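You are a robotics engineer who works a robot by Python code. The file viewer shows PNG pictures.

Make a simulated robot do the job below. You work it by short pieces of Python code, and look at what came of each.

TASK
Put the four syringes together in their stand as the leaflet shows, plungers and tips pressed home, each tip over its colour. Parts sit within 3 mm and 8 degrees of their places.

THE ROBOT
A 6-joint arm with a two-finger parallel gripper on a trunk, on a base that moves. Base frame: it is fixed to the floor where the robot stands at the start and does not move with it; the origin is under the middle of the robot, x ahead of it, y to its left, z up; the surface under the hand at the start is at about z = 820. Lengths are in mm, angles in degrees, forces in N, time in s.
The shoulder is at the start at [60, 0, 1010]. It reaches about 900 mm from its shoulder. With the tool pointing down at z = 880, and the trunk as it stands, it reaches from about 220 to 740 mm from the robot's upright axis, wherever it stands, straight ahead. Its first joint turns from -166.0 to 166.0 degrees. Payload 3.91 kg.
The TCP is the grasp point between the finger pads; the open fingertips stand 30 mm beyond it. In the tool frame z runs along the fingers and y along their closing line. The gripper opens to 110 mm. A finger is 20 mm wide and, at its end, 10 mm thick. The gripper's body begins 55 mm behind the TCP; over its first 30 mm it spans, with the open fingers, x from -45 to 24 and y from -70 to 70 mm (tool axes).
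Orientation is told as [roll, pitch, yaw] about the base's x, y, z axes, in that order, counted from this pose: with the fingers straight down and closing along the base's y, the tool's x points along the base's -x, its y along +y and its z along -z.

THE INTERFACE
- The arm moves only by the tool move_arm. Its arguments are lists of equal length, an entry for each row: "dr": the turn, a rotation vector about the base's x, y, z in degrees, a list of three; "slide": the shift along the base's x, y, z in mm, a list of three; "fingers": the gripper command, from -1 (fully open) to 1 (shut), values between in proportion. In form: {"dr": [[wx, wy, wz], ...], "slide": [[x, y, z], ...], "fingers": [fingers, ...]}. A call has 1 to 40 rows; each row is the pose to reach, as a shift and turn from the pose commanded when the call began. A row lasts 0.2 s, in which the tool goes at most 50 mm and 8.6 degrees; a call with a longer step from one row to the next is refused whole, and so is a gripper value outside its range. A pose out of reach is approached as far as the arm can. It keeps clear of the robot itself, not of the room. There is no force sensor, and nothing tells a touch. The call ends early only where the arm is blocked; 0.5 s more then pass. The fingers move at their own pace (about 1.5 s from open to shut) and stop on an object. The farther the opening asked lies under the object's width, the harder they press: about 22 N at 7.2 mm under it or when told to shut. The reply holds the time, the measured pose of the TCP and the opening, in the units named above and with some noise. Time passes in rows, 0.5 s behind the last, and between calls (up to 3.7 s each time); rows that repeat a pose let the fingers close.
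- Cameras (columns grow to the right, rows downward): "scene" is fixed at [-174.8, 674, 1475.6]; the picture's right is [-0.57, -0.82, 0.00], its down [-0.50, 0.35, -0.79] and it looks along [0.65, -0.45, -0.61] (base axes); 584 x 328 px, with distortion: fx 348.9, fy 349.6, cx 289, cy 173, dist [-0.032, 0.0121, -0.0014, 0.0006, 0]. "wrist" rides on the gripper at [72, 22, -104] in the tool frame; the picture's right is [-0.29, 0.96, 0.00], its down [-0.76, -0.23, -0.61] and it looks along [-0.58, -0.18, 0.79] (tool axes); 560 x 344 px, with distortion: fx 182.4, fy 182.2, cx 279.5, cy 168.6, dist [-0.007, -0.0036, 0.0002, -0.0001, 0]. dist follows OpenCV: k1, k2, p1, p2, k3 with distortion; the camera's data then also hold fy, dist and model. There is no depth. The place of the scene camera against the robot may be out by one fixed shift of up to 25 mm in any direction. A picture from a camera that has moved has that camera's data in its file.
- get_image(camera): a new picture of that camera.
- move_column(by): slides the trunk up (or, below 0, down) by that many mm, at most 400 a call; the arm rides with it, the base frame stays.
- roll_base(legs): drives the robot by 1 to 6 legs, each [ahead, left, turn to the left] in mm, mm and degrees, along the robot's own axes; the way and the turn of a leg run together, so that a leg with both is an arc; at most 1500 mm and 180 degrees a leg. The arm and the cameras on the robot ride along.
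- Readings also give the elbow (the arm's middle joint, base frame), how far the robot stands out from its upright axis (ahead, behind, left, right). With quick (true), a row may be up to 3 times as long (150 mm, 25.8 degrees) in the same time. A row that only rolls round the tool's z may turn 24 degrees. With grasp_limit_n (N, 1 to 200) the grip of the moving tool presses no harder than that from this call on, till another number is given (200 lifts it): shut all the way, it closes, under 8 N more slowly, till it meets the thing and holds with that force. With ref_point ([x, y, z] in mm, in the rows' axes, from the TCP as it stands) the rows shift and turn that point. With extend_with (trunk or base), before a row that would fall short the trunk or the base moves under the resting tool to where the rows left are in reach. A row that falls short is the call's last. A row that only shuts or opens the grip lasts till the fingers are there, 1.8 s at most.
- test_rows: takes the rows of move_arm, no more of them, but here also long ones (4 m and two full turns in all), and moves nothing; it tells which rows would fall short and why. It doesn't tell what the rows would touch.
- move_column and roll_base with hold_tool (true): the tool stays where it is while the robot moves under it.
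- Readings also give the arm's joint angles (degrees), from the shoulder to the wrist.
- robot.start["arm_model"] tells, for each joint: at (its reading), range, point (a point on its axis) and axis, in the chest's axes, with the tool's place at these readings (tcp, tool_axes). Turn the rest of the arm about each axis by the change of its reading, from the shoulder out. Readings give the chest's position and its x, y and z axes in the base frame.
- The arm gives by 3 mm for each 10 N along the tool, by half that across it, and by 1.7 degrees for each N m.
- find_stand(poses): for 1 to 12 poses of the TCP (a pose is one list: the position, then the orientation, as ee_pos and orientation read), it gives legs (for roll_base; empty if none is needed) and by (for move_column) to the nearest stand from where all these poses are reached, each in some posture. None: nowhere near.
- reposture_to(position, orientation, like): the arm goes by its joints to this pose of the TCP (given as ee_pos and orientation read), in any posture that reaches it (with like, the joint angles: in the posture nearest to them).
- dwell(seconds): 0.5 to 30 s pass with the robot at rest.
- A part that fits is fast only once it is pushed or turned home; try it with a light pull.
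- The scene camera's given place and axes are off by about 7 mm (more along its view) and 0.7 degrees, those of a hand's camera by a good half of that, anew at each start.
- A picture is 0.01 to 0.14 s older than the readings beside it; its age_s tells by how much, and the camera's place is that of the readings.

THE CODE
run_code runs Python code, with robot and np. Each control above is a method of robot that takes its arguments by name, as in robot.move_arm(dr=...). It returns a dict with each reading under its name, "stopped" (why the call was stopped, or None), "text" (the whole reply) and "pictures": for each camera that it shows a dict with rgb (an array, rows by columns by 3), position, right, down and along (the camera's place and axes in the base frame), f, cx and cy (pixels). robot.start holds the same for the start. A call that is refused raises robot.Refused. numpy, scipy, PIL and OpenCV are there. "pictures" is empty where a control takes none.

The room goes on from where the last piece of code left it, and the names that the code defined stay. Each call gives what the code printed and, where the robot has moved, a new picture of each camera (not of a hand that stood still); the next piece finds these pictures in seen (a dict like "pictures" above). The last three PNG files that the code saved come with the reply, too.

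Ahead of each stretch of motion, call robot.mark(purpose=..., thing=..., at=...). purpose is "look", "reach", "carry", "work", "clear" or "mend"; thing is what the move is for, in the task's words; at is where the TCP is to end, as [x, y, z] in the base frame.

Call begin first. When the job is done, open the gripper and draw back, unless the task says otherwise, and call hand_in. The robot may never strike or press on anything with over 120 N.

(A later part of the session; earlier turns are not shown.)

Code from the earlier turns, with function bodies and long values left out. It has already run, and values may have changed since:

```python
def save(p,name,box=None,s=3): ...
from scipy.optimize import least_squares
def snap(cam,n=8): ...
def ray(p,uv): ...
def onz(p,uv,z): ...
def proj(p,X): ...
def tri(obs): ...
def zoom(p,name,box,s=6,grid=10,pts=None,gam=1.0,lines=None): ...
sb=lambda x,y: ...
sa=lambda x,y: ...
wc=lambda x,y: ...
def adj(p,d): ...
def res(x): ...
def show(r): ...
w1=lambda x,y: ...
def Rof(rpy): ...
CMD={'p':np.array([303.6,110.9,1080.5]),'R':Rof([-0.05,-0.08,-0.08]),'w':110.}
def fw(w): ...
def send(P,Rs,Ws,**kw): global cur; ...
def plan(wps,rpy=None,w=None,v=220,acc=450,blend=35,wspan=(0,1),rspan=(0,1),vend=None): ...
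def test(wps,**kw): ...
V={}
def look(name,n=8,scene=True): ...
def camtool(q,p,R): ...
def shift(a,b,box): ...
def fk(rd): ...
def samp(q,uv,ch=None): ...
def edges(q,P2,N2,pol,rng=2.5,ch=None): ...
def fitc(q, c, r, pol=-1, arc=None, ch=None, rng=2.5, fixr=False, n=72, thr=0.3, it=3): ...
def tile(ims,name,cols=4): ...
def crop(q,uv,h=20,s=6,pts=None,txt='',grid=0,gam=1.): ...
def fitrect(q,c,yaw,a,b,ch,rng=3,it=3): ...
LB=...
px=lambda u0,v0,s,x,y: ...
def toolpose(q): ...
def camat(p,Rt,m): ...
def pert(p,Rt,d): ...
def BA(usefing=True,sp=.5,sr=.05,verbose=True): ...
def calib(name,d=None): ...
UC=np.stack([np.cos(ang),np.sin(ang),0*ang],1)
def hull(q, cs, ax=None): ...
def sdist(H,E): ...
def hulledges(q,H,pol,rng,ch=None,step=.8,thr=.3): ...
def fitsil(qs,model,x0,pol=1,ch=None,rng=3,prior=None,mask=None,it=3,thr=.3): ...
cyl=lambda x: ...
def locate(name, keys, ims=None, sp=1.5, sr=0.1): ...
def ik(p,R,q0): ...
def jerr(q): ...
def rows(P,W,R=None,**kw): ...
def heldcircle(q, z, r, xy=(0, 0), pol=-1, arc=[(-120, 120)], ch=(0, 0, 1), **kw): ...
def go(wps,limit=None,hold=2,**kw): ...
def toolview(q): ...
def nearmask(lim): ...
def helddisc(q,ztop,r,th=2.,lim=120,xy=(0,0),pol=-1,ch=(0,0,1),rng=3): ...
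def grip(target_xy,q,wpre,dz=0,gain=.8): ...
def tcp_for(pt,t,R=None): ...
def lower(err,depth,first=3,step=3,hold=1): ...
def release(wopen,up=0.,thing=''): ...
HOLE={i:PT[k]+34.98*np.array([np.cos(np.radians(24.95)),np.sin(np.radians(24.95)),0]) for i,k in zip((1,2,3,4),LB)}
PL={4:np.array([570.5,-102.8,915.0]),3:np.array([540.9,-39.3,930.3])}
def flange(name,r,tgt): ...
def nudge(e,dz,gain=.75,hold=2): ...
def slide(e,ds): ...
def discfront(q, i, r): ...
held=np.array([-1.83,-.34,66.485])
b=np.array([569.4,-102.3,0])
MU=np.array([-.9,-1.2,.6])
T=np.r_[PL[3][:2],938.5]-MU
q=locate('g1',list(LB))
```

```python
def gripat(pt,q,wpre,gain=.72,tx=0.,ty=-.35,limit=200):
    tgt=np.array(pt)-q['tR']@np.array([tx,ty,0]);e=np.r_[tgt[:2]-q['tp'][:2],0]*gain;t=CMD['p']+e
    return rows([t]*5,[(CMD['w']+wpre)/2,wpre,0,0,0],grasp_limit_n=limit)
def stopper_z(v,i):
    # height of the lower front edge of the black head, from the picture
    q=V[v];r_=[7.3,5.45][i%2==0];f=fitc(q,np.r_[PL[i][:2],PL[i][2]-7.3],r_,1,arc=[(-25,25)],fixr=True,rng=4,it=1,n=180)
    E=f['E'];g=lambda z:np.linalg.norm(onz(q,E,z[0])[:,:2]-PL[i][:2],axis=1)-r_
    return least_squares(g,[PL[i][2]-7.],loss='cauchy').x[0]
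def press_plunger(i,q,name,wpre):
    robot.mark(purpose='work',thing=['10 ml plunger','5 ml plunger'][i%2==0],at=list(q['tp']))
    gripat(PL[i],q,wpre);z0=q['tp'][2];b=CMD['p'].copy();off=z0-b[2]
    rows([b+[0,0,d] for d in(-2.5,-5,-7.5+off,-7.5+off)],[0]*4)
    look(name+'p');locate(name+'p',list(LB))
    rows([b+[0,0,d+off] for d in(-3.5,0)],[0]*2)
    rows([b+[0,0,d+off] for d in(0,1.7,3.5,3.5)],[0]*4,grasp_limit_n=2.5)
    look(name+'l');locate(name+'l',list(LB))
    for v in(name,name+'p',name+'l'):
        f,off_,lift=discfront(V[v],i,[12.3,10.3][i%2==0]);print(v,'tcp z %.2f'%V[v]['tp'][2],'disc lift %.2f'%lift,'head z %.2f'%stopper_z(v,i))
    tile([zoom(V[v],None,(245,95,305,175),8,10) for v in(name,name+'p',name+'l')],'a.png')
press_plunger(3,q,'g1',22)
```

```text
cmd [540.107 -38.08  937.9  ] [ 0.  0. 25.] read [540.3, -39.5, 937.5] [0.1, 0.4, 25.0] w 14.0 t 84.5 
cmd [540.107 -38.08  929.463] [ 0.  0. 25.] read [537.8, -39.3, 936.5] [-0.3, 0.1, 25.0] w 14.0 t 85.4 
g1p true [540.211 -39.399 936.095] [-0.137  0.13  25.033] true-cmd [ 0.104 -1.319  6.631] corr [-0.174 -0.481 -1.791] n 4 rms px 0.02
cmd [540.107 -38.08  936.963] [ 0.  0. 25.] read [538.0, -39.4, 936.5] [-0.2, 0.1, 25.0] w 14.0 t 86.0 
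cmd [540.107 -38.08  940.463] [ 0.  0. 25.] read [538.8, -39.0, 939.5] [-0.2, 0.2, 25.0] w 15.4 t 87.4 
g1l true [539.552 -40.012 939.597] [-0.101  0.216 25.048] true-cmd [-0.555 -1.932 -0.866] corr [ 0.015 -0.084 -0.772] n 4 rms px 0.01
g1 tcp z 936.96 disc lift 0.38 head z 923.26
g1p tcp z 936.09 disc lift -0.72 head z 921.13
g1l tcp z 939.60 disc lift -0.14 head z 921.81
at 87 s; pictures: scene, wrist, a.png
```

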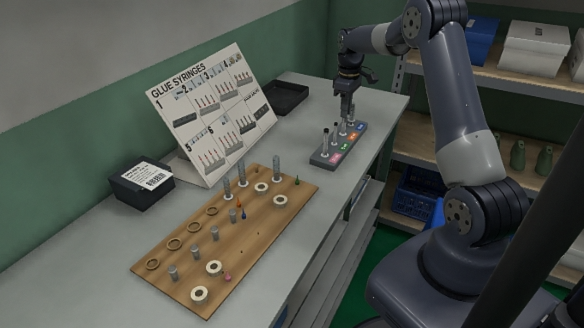

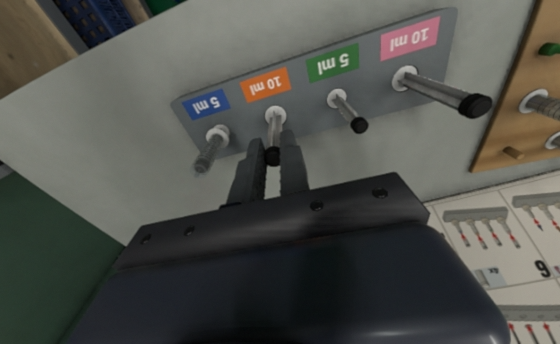

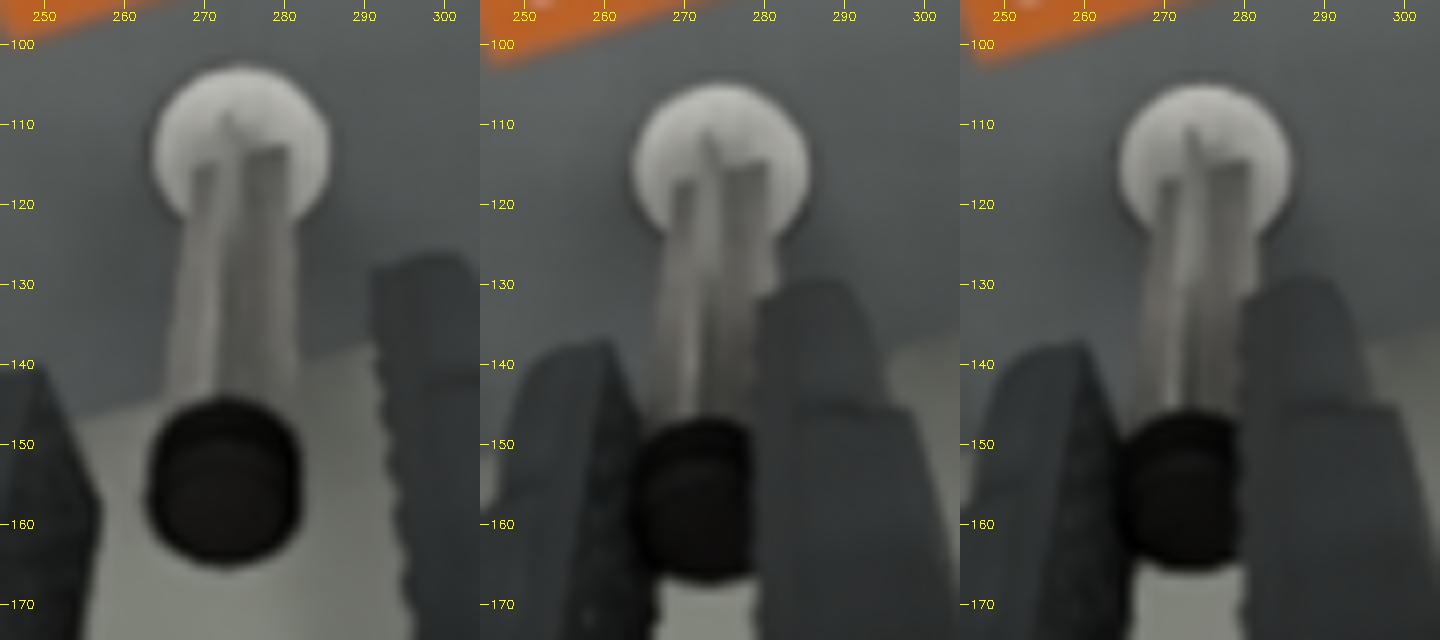

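```python
robot.mark(purpose='clear',thing='10 ml plunger',at=[541,-39,975])
b=CMD['p'].copy();rows([b,b+[0,0,2]],[24,32],grasp_limit_n=200)
robot.mark(purpose='reach',thing='5 ml plunger',at=[511,24,923])
T=np.r_[PL[2][:2],923]-[0,-1.2,0]
go([[*CMD['p'][:2],978],[*T[:2],972],T],blend=22,v=150,acc=350)
look('g2');q=locate('g2',list(LB))
t_=q['tR'].T@(PL[2]-q['tp']);print('in tool',t_);assert np.abs(t_[:2]).max()<4
press_plunger(2,q,'g2',18)
```

```text
cmd [540.107 -38.08  942.463] [ 0.  0. 25.] read [540.0, -39.4, 943.7] [0.0, 0.3, 25.0] w 31.8 t 88.7 
cmd [511.043  24.916 923.   ] [ 0.  0. 25.] read [509.5, 22.9, 922.5] [0.0, 0.3, 25.0] w 31.8 t 90.6 
g2 true [510.144  23.463 921.921] [-0.141  0.3   25.043] true-cmd [-0.899 -1.453 -1.079] corr [ 1.006  0.839 -0.553] n 4 rms px 0.02
in tool [-0.956 -0.135  6.594]
cmd [511.584  25.327 923.   ] [ 0.  0. 25.] read [510.3, 23.7, 924.3] [0.1, 0.2, 25.0] w 10.3 t 92.3 
cmd [511.584  25.327 914.421] [ 0.  0. 25.] read [509.5, 22.9, 921.7] [-0.1, 0.3, 25.0] w 10.3 t 93.2 
g2p true [510.872  23.949 921.707] [-0.152  0.099 25.047] true-cmd [-0.712 -1.378  7.286] corr [ 0.096 -0.128  0.266] n 4 rms px 0.01
cmd [511.584  25.327 921.921] [ 0.  0. 25.] read [509.6, 22.7, 921.7] [0.1, 0.2, 25.0] w 10.3 t 94.0 
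cmd [511.584  25.327 925.421] [ 0.  0. 25.] read [510.3, 23.4, 924.8] [0.1, 0.2, 25.0] w 11.4 t 95.3 
g2l true [511.099  24.028 924.699] [ 0.015  0.215 25.039] true-cmd [-0.484 -1.299 -0.721] corr [ 1.181 -1.024  0.897] n 4 rms px 0.01
g2 tcp z 921.92 disc lift 0.24 head z 908.20
g2p tcp z 921.71 disc lift -0.11 head z 906.65
g2l tcp z 924.70 disc lift -0.00 head z 907.79
at 95 s; pictures: scene, wrist, a.png
```

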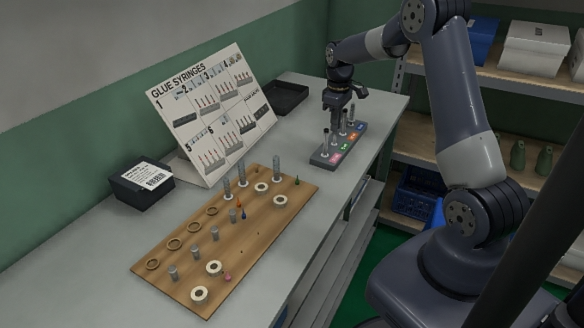

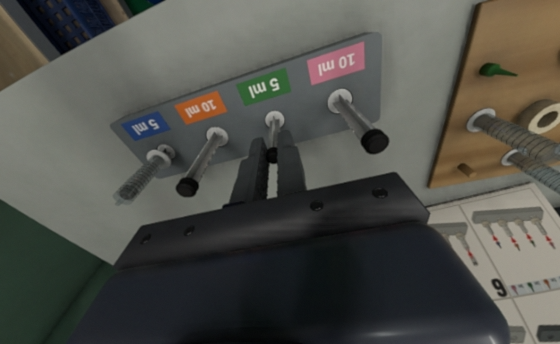

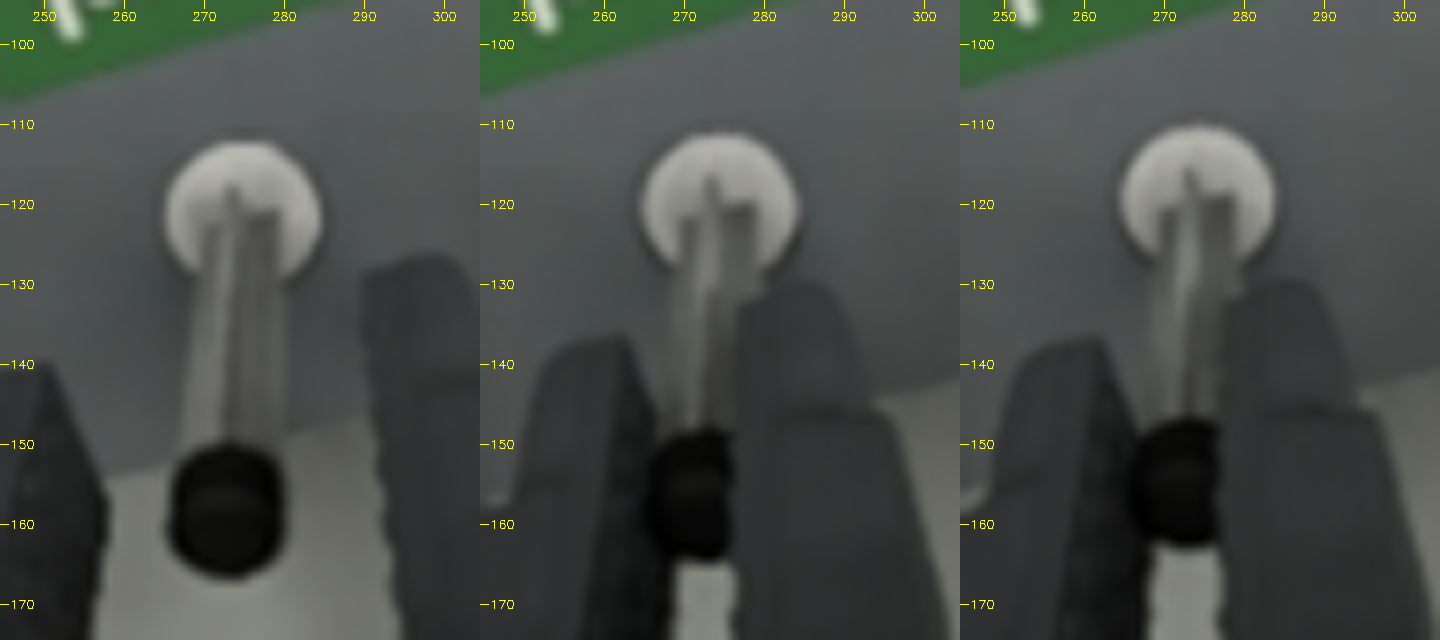

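```python
robot.mark(purpose='clear',thing='5 ml plunger',at=[511,24,975])
b=CMD['p'].copy();rows([b,b+[0,0,2]],[22,32],grasp_limit_n=200)
robot.mark(purpose='reach',thing='10 ml plunger',at=[481,86,938])
PL[1]=np.array([481.5,86.5,930.3])
T=np.r_[PL[1][:2],938.5]-[-.6,-1.,0]
go([[*CMD['p'][:2],974],[*T[:2],978],T],blend=22,v=150,acc=350,w=34,wspan=(0,.2))
look('g3');q=locate('g3',list(LB))
x,Es,e=fitsil([V[v] for v in('f3','g1','g2','g3')],cyl,[*PL[1],923,7.3],rng=3);print(x,e);PL[1]=x[:3].copy()
t_=q['tR'].T@(PL[1]-q['tp']);print('in tool',t_);assert np.abs(t_[:2]).max()<4
press_plunger(1,q,'g3',22)
```

```text
cmd [511.584  25.327 927.421] [ 0.  0. 25.] read [509.2, 22.8, 927.5] [0.0, 0.3, 25.0] w 32.7 t 96.4 
cmd [482.1  87.5 938.5] [ 0.  0. 25.] read [478.3, 87.3, 938.6] [-0.1, 0.4, 25.0] w 33.5 t 98.3 
g3 true [479.289  88.347 937.796] [-0.115  0.338 25.019] true-cmd [-2.811  0.847 -0.704] corr [1.642 0.669 0.582] n 4 rms px 0.01
[481.469  87.306 929.252 922.059   7.342] 0.10102373093940391
in tool [-1.585 -1.847  8.539]
cmd [483.562  86.979 938.5  ] [ 0.  0. 25.] read [480.7, 86.6, 938.7] [0.1, 0.2, 25.2] w 14.2 t 99.8 
cmd [483.562  86.979 930.296] [ 0.  0. 25.] read [480.8, 86.7, 938.7] [0.0, 0.3, 25.2] w 14.2 t 100.7 
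g3p true [481.693  87.221 937.848] [ 0.057  0.255 25.055] true-cmd [-1.869  0.242  7.552] corr [-0.259  0.747  0.991] n 4 rms px 0.01
cmd [483.562  86.979 937.796] [ 0.  0. 25.] read [481.0, 86.8, 938.7] [0.0, 0.3, 25.0] w 14.2 t 101.3 
cmd [483.562  86.979 941.296] [ 0.  0. 25.] read [482.2, 85.7, 943.8] [0.0, 0.1, 25.2] w 15.1 t 102.9 
g3l true [482.173  86.847 941.805] [-0.047  0.116 25.086] true-cmd [-1.39  -0.132  0.509] corr [-0.487  0.48  -0.172] n 4 rms px 0.01
g3 tcp z 937.80 disc lift -0.25 head z 921.98
g3p tcp z 937.85 disc lift -0.39 head z 922.07
g3l tcp z 941.80 disc lift 2.40 head z 926.26
at 103 s; pictures: scene, wrist, a.png
```

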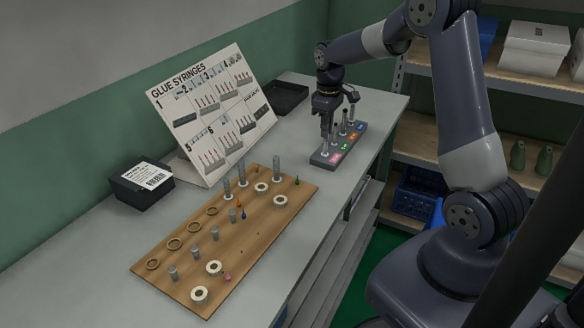

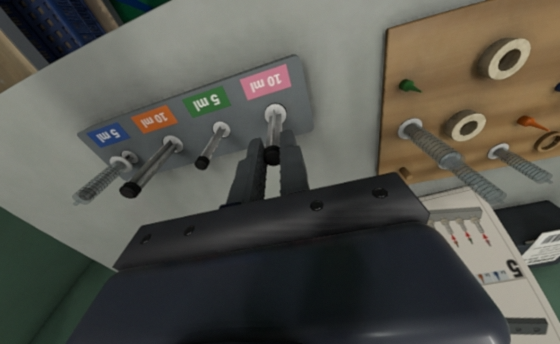

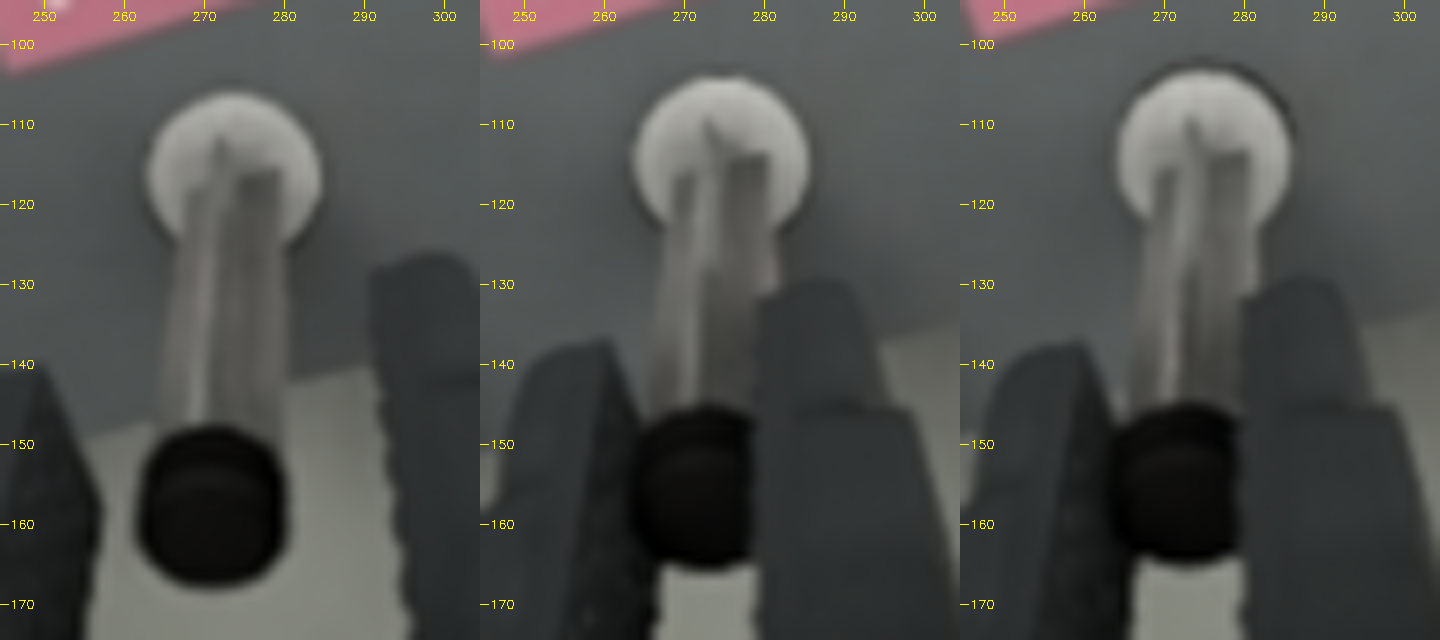

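```python
robot.mark(purpose='mend',thing='10 ml plunger',at=[482,87,938])
b=CMD['p'].copy();rows([b+[0,0,d] for d in(0,0,4,9,12,12)],[0]*6,grasp_limit_n=200)
zt=V['g3p']['tp'][2]-(PL[1][2]-89.6)
look('g4');q=locate('g4',list(LB))
f=helddisc(q,zt,12.3,th=2.5);c=q['tp']+q['tR']@f['t'];e=c-np.r_[PL[1][:2],HOLE[1][2]];print(zt,f['t'],f['r'],'disc',c,'err',e)
zoom(q,'a.png',(235,80,315,175),8,10,np.r_[proj(q,HOLE[1]+13.05*UC[::2])])
```

```text
cmd [483.562  86.979 953.296] [ 0.  0. 25.] read [481.4, 86.1, 953.4] [0.0, 0.2, 25.2] w 14.2 t 104.8 
g4 true [482.092  87.087 953.597] [-0.007  0.162 25.098] true-cmd [-1.47   0.108  0.301] corr [-0.542  0.396  0.998] n 4 rms px 0.01
98.19583412233806 [ 0.004  0.139 98.196] 12.485719465730417 disc [481.784  87.082 855.401] err [ 0.316 -0.224 14.374]
at 105 s; pictures: scene, wrist, a.png
```

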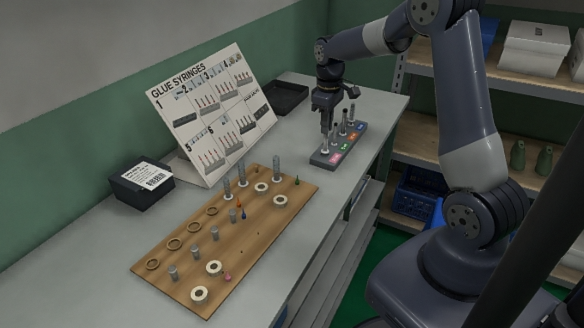

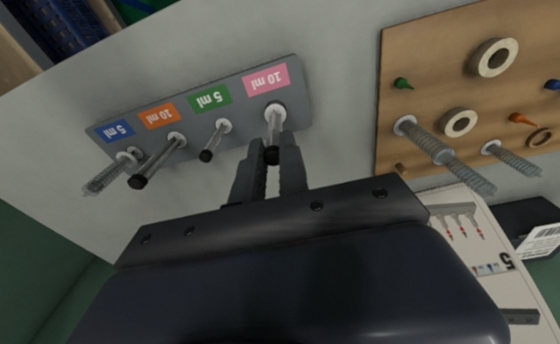

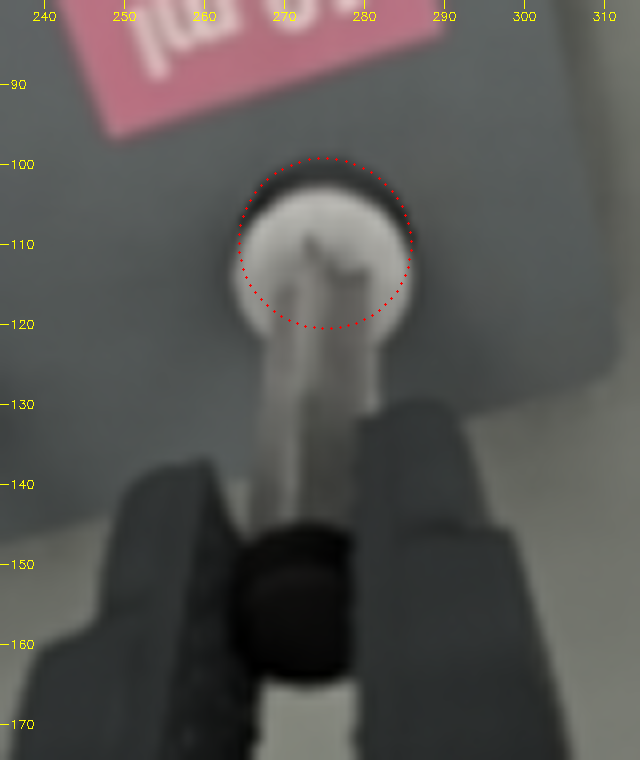

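```python
def pull(zhome,up=3.5,limit=2.5):
    b=np.r_[CMD['p'][:2],zhome]
    rows([b+[0,0,d] for d in(-3.5,0)],[0]*2)
    rows([b+[0,0,d] for d in(0,up/2,up,up)],[0]*4,grasp_limit_n=limit)
zh=937.85;b=np.r_[CMD['p'][:2]-[.2,-.15],zh]
rows([b+[0,0,d] for d in(12,8.5,5.5,3,0,-3,-6,-8,-8)],[0]*9)
look('g5p');locate('g5p',list(LB))
pull(zh)
look('g5l');locate('g5l',list(LB))
for v in('g5p','g5l'):
    f,off_,lift=discfront(V[v],1,12.3);print(v,'tcp z %.2f'%V[v]['tp'][2],'disc lift %.2f'%lift,'head z %.2f'%stopper_z(v,1))
tile([zoom(V[v],None,(245,95,305,175),8,10) for v in('g5p','g5l')],'a.png')
```

```text
cmd [483.362  87.129 929.85 ] [ 0.  0. 25.] read [481.5, 85.6, 938.6] [0.0, 0.1, 25.2] w 14.2 t 106.7 
g5p true [481.799  87.13  938.344] [-0.021  0.08  25.116] true-cmd [-1.563  0.001  8.494] corr [ 0.606 -0.176 -0.161] n 4 rms px 0.01
cmd [483.362  87.129 937.85 ] [ 0.  0. 25.] read [481.5, 85.5, 938.6] [0.0, 0.0, 25.2] w 14.2 t 107.3 
cmd [483.362  87.129 941.35 ] [ 0.  0. 25.] read [481.5, 86.7, 941.1] [-0.1, 0.2, 25.3] w 15.3 t 108.6 
g5l true [482.138  86.972 940.13 ] [-0.107  0.231 25.169] true-cmd [-1.224 -0.157 -1.22 ] corr [ 0.52   0.911 -0.224] n 4 rms px 0.02
g5p tcp z 938.34 disc lift -0.24 head z 922.23
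g5l tcp z 940.13 disc lift -0.36 head z 922.41
at 109 s; pictures: scene, wrist, a.png
```

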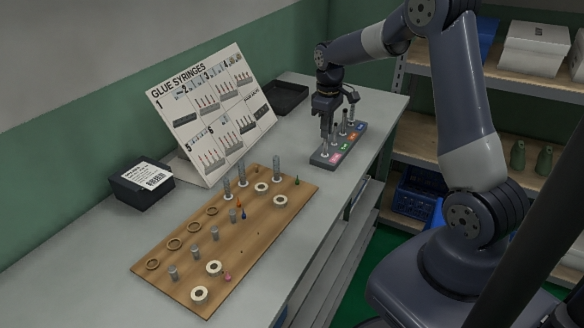

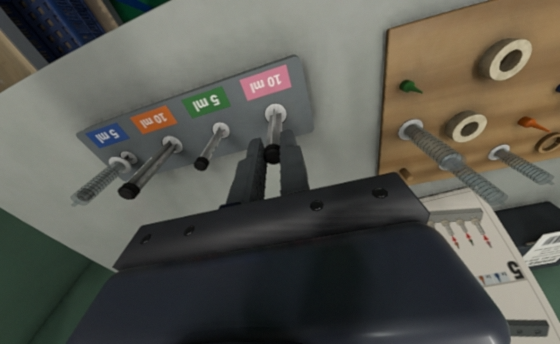

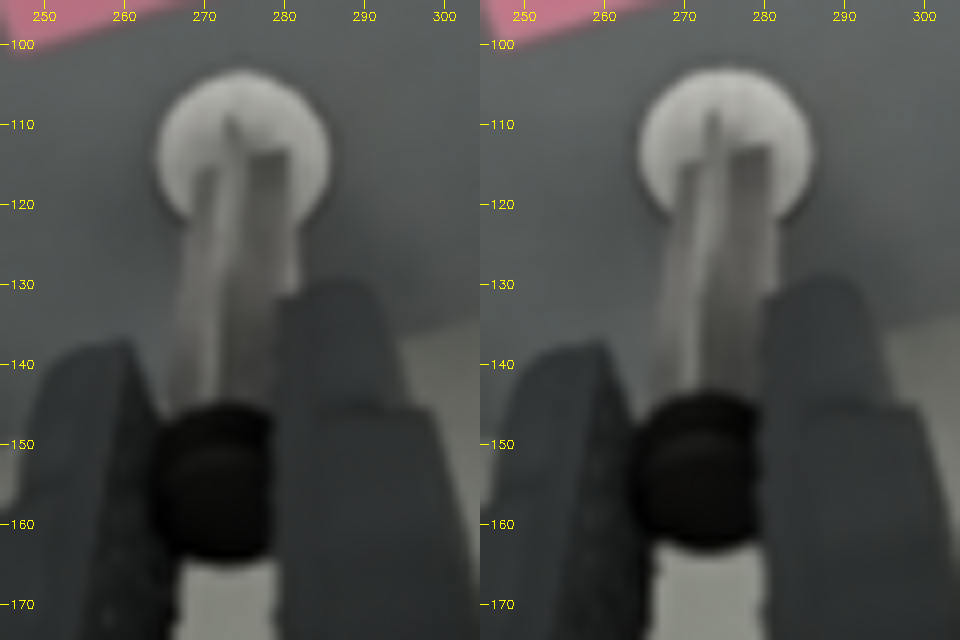

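```python
robot.mark(purpose='clear',thing='10 ml plunger',at=[482,87,980])
b=CMD['p'].copy();rows([b,b+[0,0,2]],[24,34],grasp_limit_n=200)
robot.mark(purpose='reach',thing='5 ml barrel',at=[570,-103,924])
T=np.r_[PL[4][:2],924]-[-.6,-1.3,0]
go([[*CMD['p'][:2],980],[*T[:2],980],T],blend=24,v=200,acc=400,w=36,wspan=(0,.2))
look('h1');q=locate('h1',list(LB))
for i,vs,z,r_ in((3,['g2','g3','g4','g5l','h1'],929.5,7.35),(2,['g3','g4','g5l','h1'],914.5,5.5),(1,['g1','g2','g3','h1'],929.3,7.35)):
    x,Es,e=fitsil([V[v] for v in vs],cyl,[*PL[i][:2],z,z-7.2,r_],rng=3);print(i,x,x[:2]-HOLE[i][:2],e);PL[i]=x[:3].copy()
print('in tool',q['tR'].T@(PL[4]-q['tp']))
zoom(q,'a.png',(235,80,315,180),8,10)
```

```text
cmd [483.362  87.129 943.35 ] [ 0.  0. 25.] read [480.8, 84.8, 944.4] [-0.1, 0.3, 25.1] w 34.2 t 109.7 
cmd [ 571.02 -101.62  924.  ] [ 0.  0. 25.] read [568.6, -101.6, 922.9] [-0.1, 0.3, 25.2] w 35.8 t 112.4 
h1 true [ 569.288 -102.115  923.885] [-0.067  0.254 25.205] true-cmd [-1.732 -0.495 -0.115] corr [-0.519 -0.06  -0.519] n 3 rms px 0.02
3 [540.857 -39.547 929.472 922.162   7.302] [-0.193  0.154] 0.10296976058960397
2 [511.151  23.882 914.156 907.248   5.615] [-0.231  0.173] 0.10049749706112987
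1 [481.552  87.376 929.088 921.987   7.372] [-0.082  0.26 ] 0.10266839667365424
in tool [-0.721 -1.2    8.883]
at 112 s; pictures: scene, wrist, a.png
```

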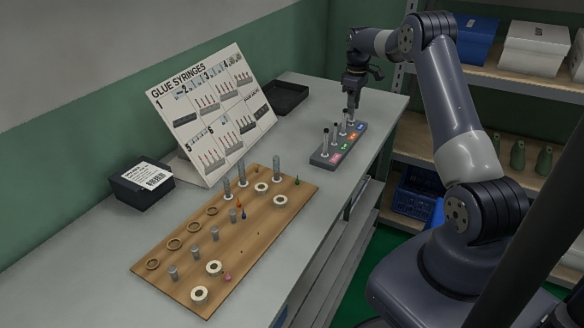

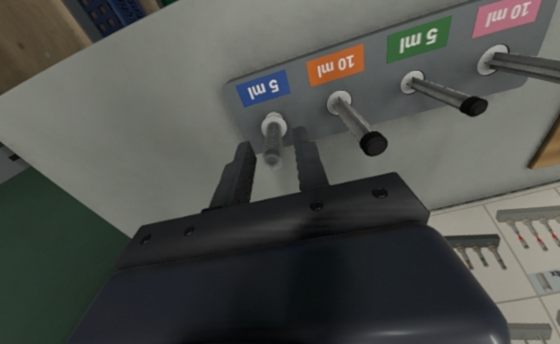

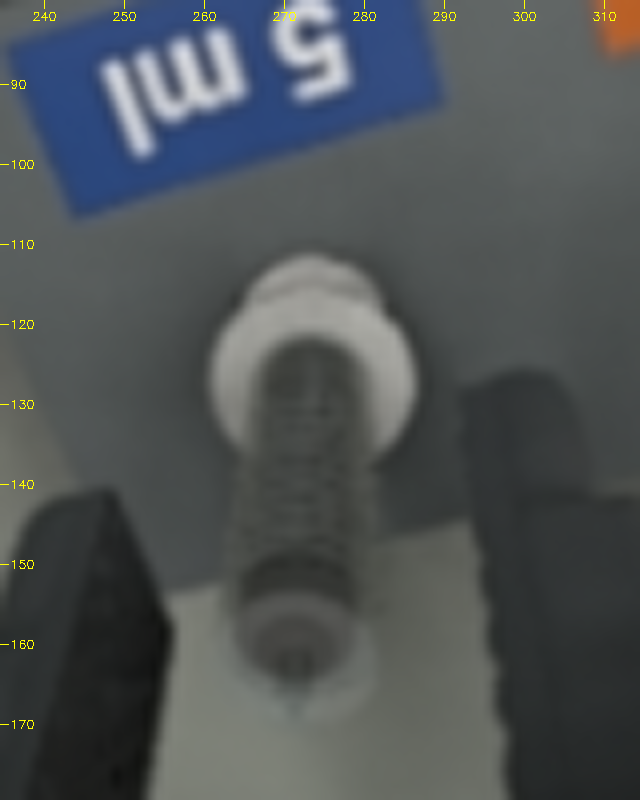

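```python
for i in PL: PL[i]=np.r_[HOLE[i][:2]+[-.18,.2],[929.3,914.3][i%2==0]]
gripat(PL[4]+[.2,0,0],q,22,tx=-.5)
look('h2');q=locate('h2',list(LB));zt=q['tp'][2]-857.2;print(zt)
robot.mark(purpose='carry',thing='5 ml barrel',at=[511,24,924])
BO=np.array([.4,0,0])
T=tcp_for(PL[2]+BO+[0,0,8],[-1.,-.35,zt])-[-.8,-1.2,.3]
go([[*CMD['p'][:2],1013],[*T[:2],1013],T],blend=16,v=110,acc=300)
q,e,f=flange('h3',12.9,PL[2]+BO)
zoom(q,'a.png',(160,70,340,190),7,10,f['E'])
```

```text
cmd [ 571.67  -102.141  924.   ] [ 0.  0. 25.] read [569.8, -103.5, 926.3] [0.0, 0.4, 25.3] w 14.9 t 114.0 
h2 true [ 570.261 -103.031  924.699] [-0.037  0.426 25.185] true-cmd [-1.409 -0.89   0.699] corr [-0.153 -0.905 -0.079] n 3 rms px 0.01
67.49851499571639
cmd [511.348  25.004 989.499] [ 0.  0. 25.] read [509.6, 23.3, 990.1] [0.0, 0.4, 25.3] w 14.6 t 117.3 
h3 true [510.681  24.473 989.608] [-0.043  0.356 25.184] true-cmd [-0.667 -0.531  0.11 ] corr [-0.361  1.397  0.44 ] n 4 rms px 0.01
  held [-2.283 -0.241 67.499] r 13.07 err [0.889 1.094 7.797]
at 117 s; pictures: scene, wrist, a.png
```

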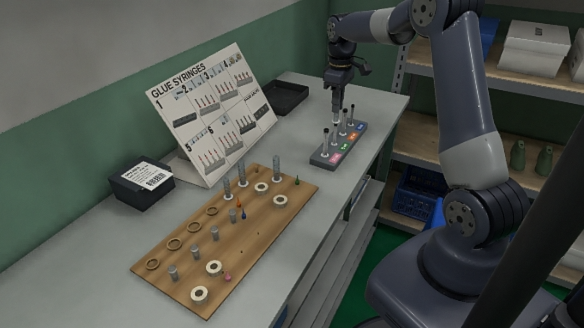

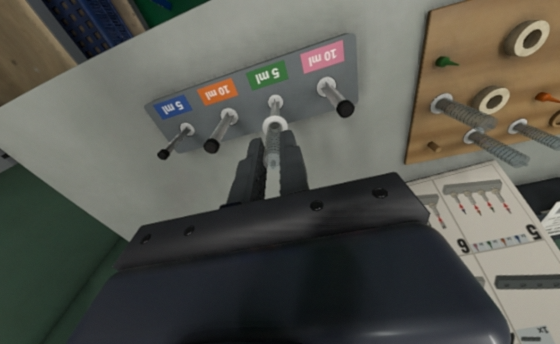

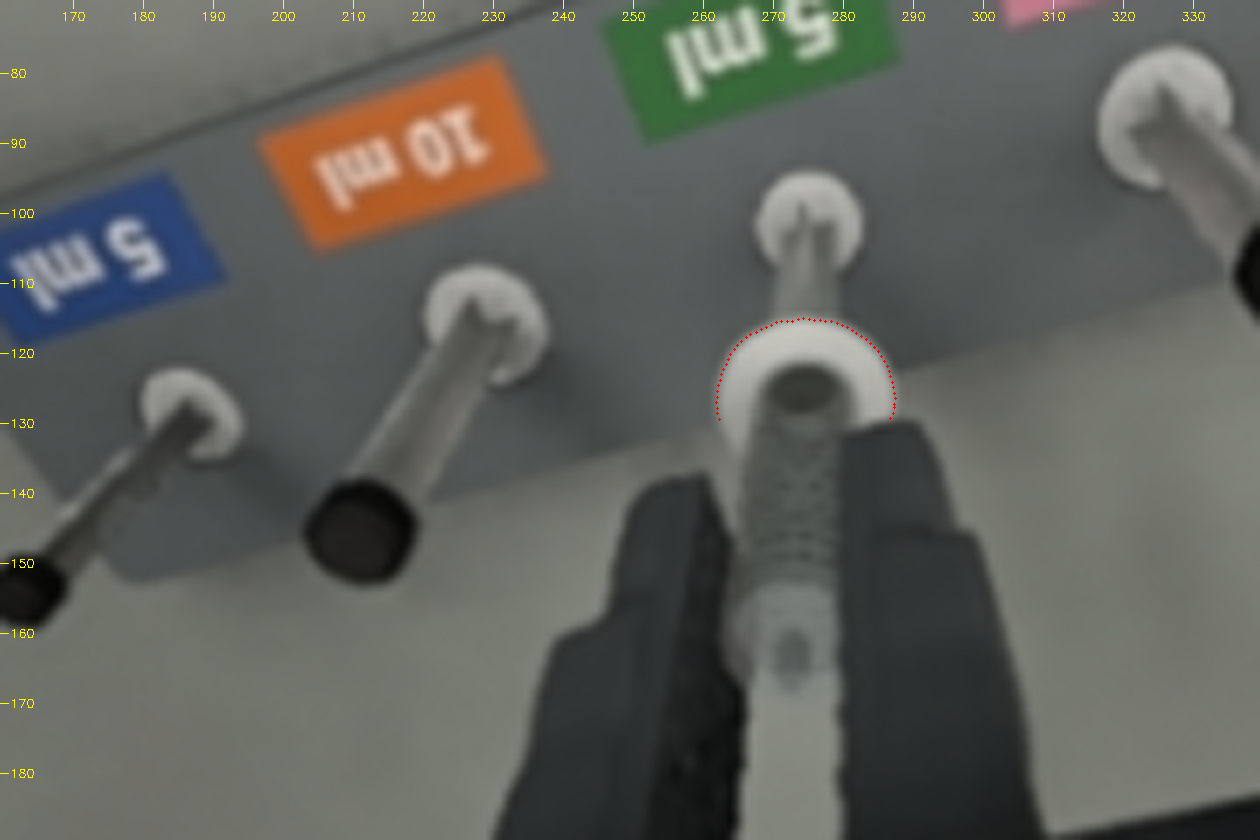

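```python
def thread_barrel(i,e,name,r,depth,press=4):
    lower(e*.72,e[2]+3.5,first=e[2]-4,step=2.5)
    z0=V[last_]['tp'][2]-V[last_]['cmd'][0][2]
    q,e,f=flange(name,r,PL[i]+BO)
    dz=q['tp'][2]-q['cmd'][0][2]
    if dz>2.6 or e[2]>-1: print('NOT IN');return False
    D_=depth+e[2]
    ds=list(np.linspace(0,D_-4,int(np.ceil((D_-4)/9))+1)[1:]);ds=[3]+ds+[D_-1.5,D_+1,D_+press+dz,D_+press+dz]
    slide(e*.6,ds)
    look(name+'p');q=locate(name+'p',list(LB));print('flange',q['tp']+q['tR']@f['t']-PL[i])
    return True
last_='h3'
ok=thread_barrel(2,e,'h4',12.9,57.1)
zoom(V['h4p'] if ok else V['h4'],'a.png',(235,80,315,180),8,10)
```

```text
cmd [510.708  24.216 978.201] [ 0.  0. 25.] read [509.5, 23.1, 979.0] [0.1, 0.3, 25.2] w 14.6 t 119.1 
h4 true [510.04   23.047 978.293] [-0.066  0.276 25.179] true-cmd [-0.668 -1.17   0.092] corr [-0.989  0.904 -0.206] n 4 rms px 0.02
  held [-2.183 -0.192 67.499] r 13.03 err [ 0.234 -0.317 -3.515]
cmd [510.567  24.407 920.524] [ 0.  0. 25.] read [508.9, 22.7, 924.3] [0.1, 0.2, 25.2] w 14.6 t 121.4 
h4p true [510.526  22.967 924.517] [-0.045  0.275 25.184] true-cmd [-0.041 -1.44   3.993] corr [0.048 0.223 0.745] n 4 rms px 0.02
flange [  1.111  -0.373 -57.291]
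at 121 s; pictures: scene, wrist, a.png
```

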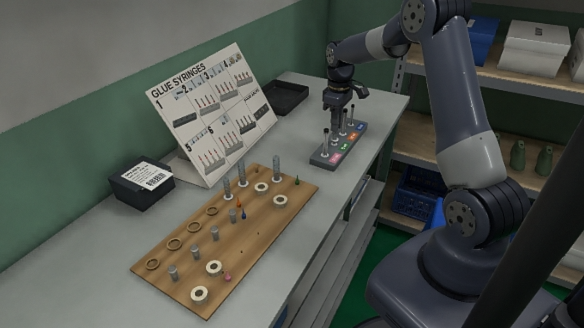

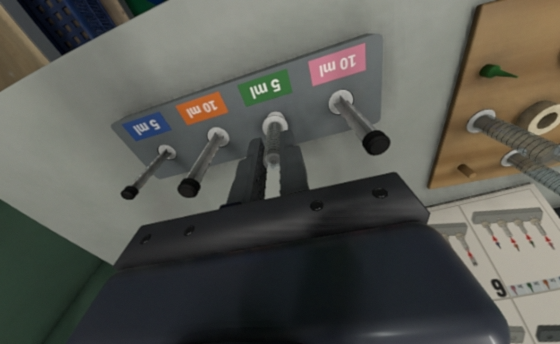

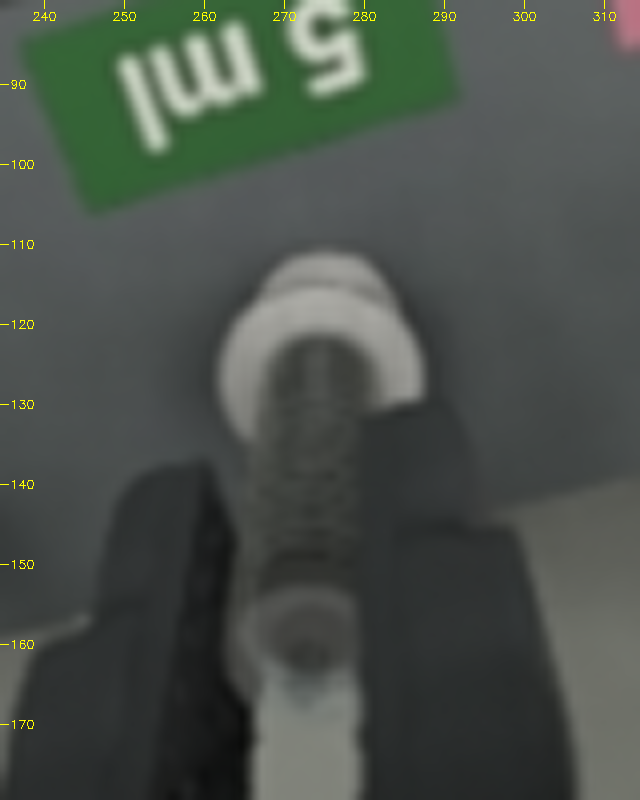

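```python
robot.mark(purpose='work',thing='5 ml barrel',at=[511,24,927])
b=np.r_[CMD['p'][:2],924.5]
rows([b+[0,0,d] for d in(-1,0,0,1.7,3.5,3.5)],[0]*6,grasp_limit_n=2.5)
look('h4l');q=locate('h4l',list(LB))
tile([zoom(V[v],None,(245,95,305,175),8,10) for v in('h4p','h4l')],'a.png')
```

```text
cmd [510.567  24.407 928.   ] [ 0.  0. 25.] read [509.5, 22.6, 927.1] [0.1, 0.3, 25.2] w 15.1 t 122.7 
h4l true [510.549  22.854 926.316] [ 0.044  0.234 25.198] true-cmd [-0.019 -1.553 -1.684] corr [ 0.721  0.717 -1.251] n 4 rms px 0.02
at 123 s; pictures: scene, wrist, a.png
```

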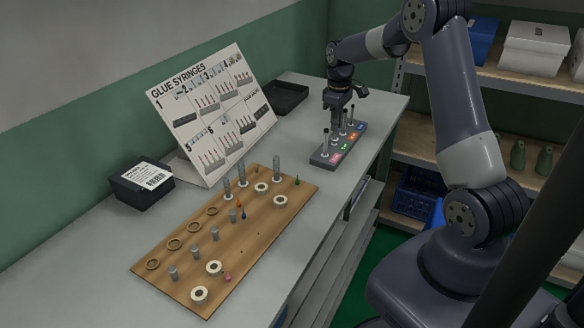

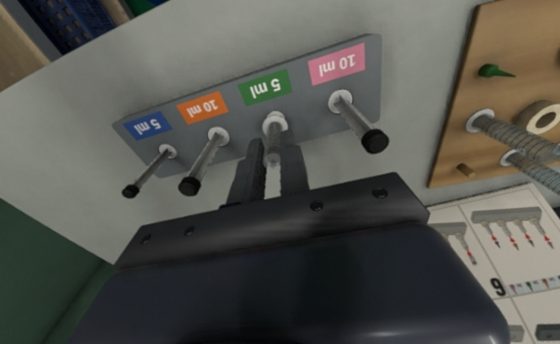

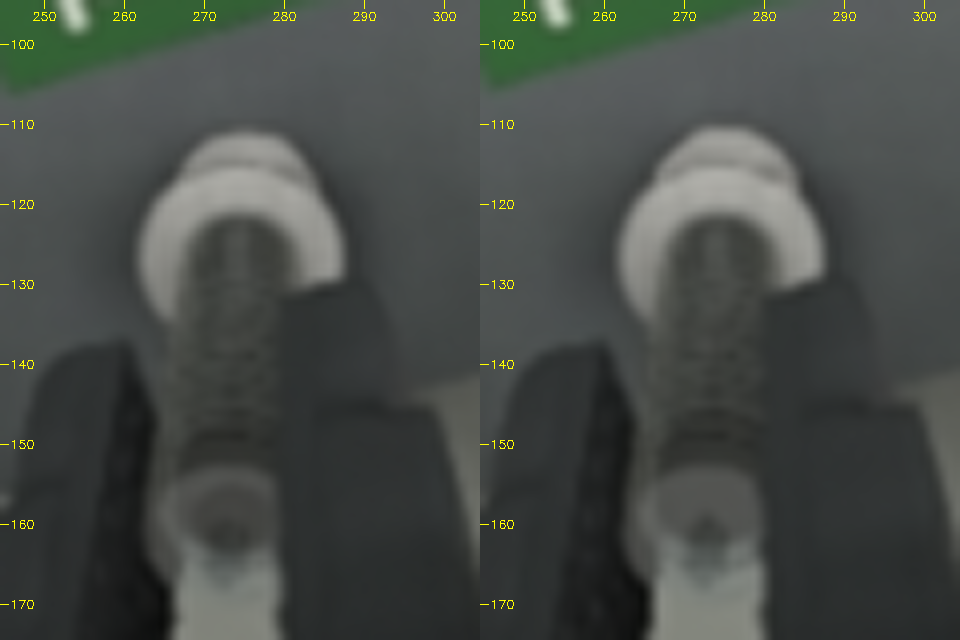

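```python
robot.mark(purpose='clear',thing='5 ml barrel',at=[511,24,980])
b=np.r_[CMD['p'][:2],923.5]
rows([b+[0,0,1.5],b],[0,0])
rows([b,b+[0,0,1]],[24,32],grasp_limit_n=200)
robot.mark(purpose='reach',thing='5 ml plunger',at=[571,-103,923])
T=np.r_[PL[4][:2],922.5]-[-1.,-1.,0]
go([[*CMD['p'][:2],978],[*T[:2],978],T],blend=22,v=180,acc=400)
look('h5');q=locate('h5',list(LB))
t_=q['tR'].T@(PL[4]-q['tp']);print('in tool',t_);assert np.abs(t_[:2]).max()<4
press_plunger(4,q,'h5',18)
```

```text
cmd [510.567  24.407 923.5  ] [ 0.  0. 25.] read [508.2, 22.2, 925.3] [0.0, 0.2, 25.2] w 15.1 t 123.4 
cmd [510.567  24.407 924.5  ] [ 0.  0. 25.] read [510.1, 22.7, 924.3] [0.0, 0.3, 25.2] w 32.6 t 124.7 
cmd [ 571.591 -101.942  922.5  ] [ 0.  0. 25.] read [571.2, -104.5, 924.9] [0.1, 0.3, 25.2] w 32.6 t 127.0 
h5 true [ 571.462 -103.304  923.758] [-0.058  0.263 25.166] true-cmd [-0.129 -1.362  1.258] corr [-0.452  0.565 -0.039] n 3 rms px 0.01
in tool [0.591 0.708 9.46 ]
cmd [ 570.857 -101.453  922.5  ] [ 0.  0. 25.] read [569.7, -102.2, 923.6] [0.3, 0.0, 25.2] w 10.6 t 128.7 
cmd [ 570.857 -101.453  916.258] [ 0.  0. 25.] read [569.7, -102.2, 923.5] [0.2, 0.0, 25.1] w 10.6 t 129.6 
h5p true [ 570.592 -102.966  922.637] [ 0.012  0.006 25.07 ] true-cmd [-0.265 -1.513  6.379] corr [ 0.118  0.391 -0.14 ] n 3 rms px 0.02
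cmd [ 570.857 -101.453  923.758] [ 0.  0. 25.] read [569.6, -102.1, 923.6] [0.0, 0.0, 25.1] w 10.6 t 130.2 
cmd [ 570.857 -101.453  927.258] [ 0.  0. 25.] read [568.8, -103.6, 926.0] [0.1, 0.1, 25.1] w 11.3 t 131.3 
h5l true [ 569.79  -103.275  926.173] [ 0.151  0.088 25.127] true-cmd [-1.067 -1.821 -1.085] corr [ 0.474  0.927 -0.246] n 3 rms px 0.02
h5 tcp z 923.76 disc lift -0.44 head z 906.97
h5p tcp z 922.64 disc lift -0.74 head z 906.33
h5l tcp z 926.17 disc lift -0.20 head z 908.40
at 131 s; pictures: scene, wrist, a.png
```

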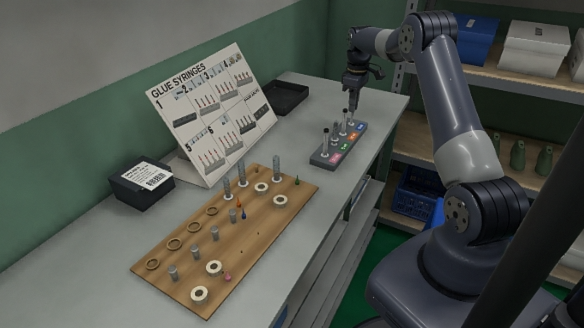

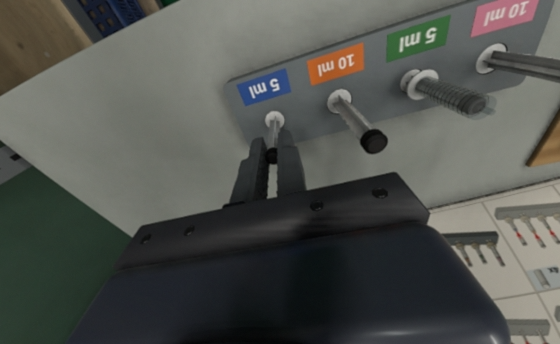

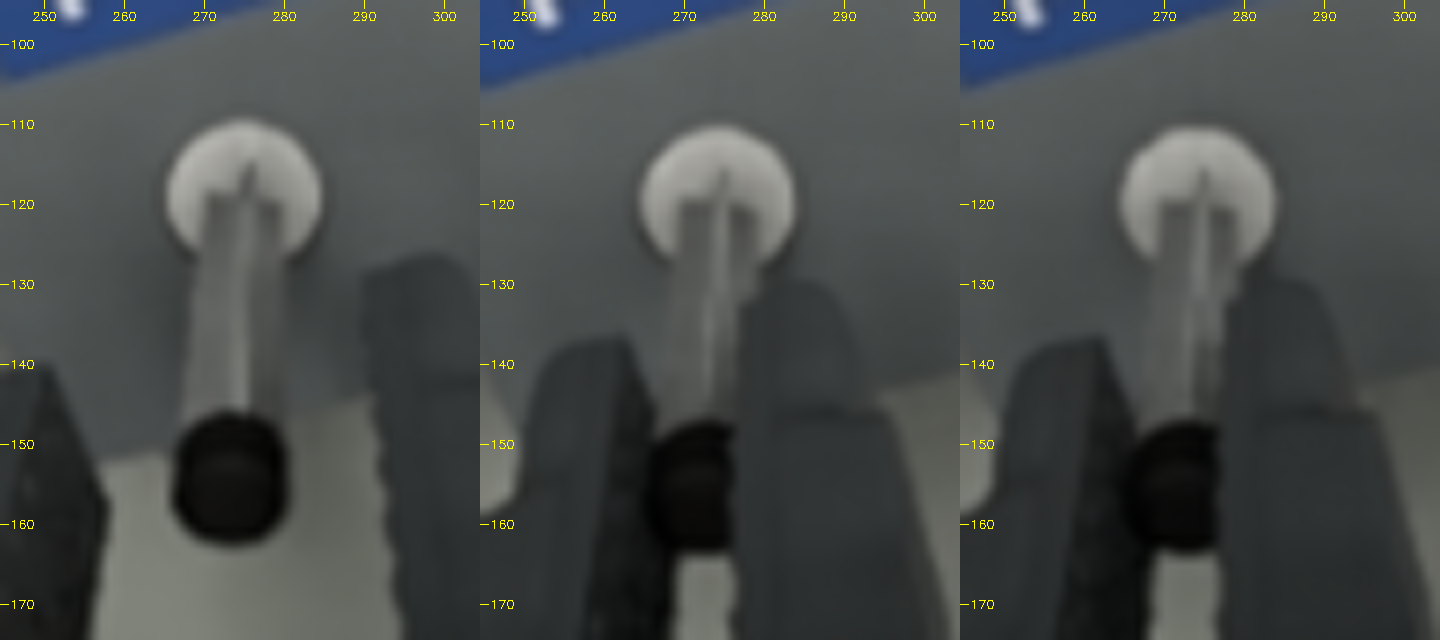

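```python
V['h5l']['S']=snap('scene',12)
ims=[]
for (a,b_),i in((('g1p','g1l'),3),(('g2p','g2l'),2),(('g3p','g3l'),1),(('g5p','g5l'),1),(('h5p','h5l'),4)):
    u,v={1:(324,154),2:(333,143),3:(342,133),4:(350,124)}[i]
    box=(u-8,v-8,u+8,v+8)
    cs=[]
    for n_ in(a,b_):
        g=V[n_]['S']['f32'][v-2:v+5,u-5:u+6].mean(2);g=g/np.median(V[n_]['S']['f32'][160:175,340:360]);w_=np.clip(g-.85,0,None);cs.append((w_.sum(1)@np.arange(7))/w_.sum())
    print(a,np.round(cs,2),round(cs[1]-cs[0],2))
    ims.append(np.vstack([zoom(V[n_]['S'],None,box,16,0) for n_ in(a,b_)]))
tile(ims,'a.png',5)
```

```text
g1p [2.95 2.94] -0.01
g2p [2.79 2.78] -0.01
g3p [2.99 2.17] -0.83
g5p [2.99 2.95] -0.04
h5p [2.39 1.8 ] -0.59
at 131 s; pictures: a.png
```

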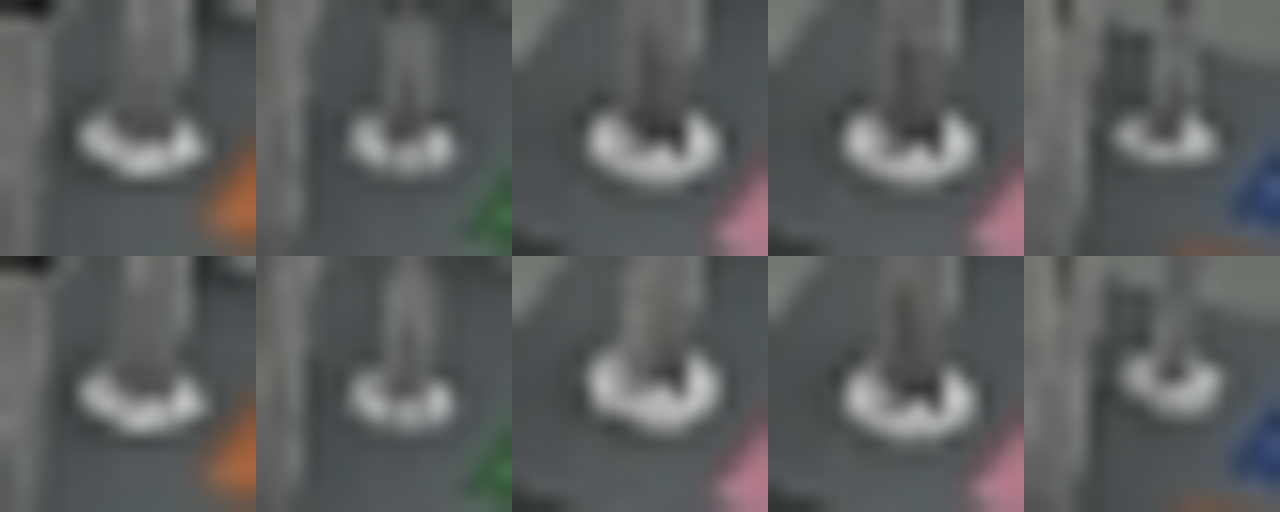

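```python
def scene_lift(a,b_,i):
    u,v={1:(324,154),2:(333,143),3:(342,133),4:(350,124)}[i];cs=[]
    for n_ in(a,b_):
        g=V[n_]['S']['f32'][v-2:v+5,u-5:u+6].mean(2);g=g/np.median(V[n_]['S']['f32'][160:175,340:360]);w_=np.clip(g-.85,0,None);cs.append((w_.sum(1)@np.arange(7))/w_.sum())
    print('scene disc rise px %.2f'%(cs[0]-cs[1]));return cs[0]-cs[1]
robot.mark(purpose='mend',thing='5 ml plunger',at=[571,-103,923])
b=CMD['p'].copy()+[.5,.2,0];rows([b+[0,0,d] for d in(0,0,4,9,12,12)],[0]*6,grasp_limit_n=200)
zt=V['h5p']['tp'][2]-(PL[4][2]-74.7)
look('h6');q=locate('h6',list(LB))
f=helddisc(q,zt,10.3,th=2.5);c=q['tp']+q['tR']@f['t'];e=c-np.r_[PL[4][:2],HOLE[4][2]];print(zt,f['t'],f['r'],'disc',c,'err',e)
zoom(q,'a.png',(235,80,315,175),8,10,np.r_[proj(q,HOLE[4]+11.1*UC[::2])])
```

```text
cmd [ 571.357 -101.253  939.258] [ 0.  0. 25.] read [569.3, -104.0, 938.1] [0.2, 0.1, 25.2] w 10.4 t 132.6 
h6 true [ 571.116 -102.939  937.428] [ 0.161  0.12  25.141] true-cmd [-0.241 -1.685 -1.83 ] corr [-0.151 -0.475 -1.159] n 3 rms px 0.01
83.0371940742931 [-0.628 -0.276 83.037] 10.53730371476631 disc [ 571.544 -102.783  854.389] err [ 0.953  0.158 13.417]
at 133 s; pictures: scene, wrist, a.png
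```

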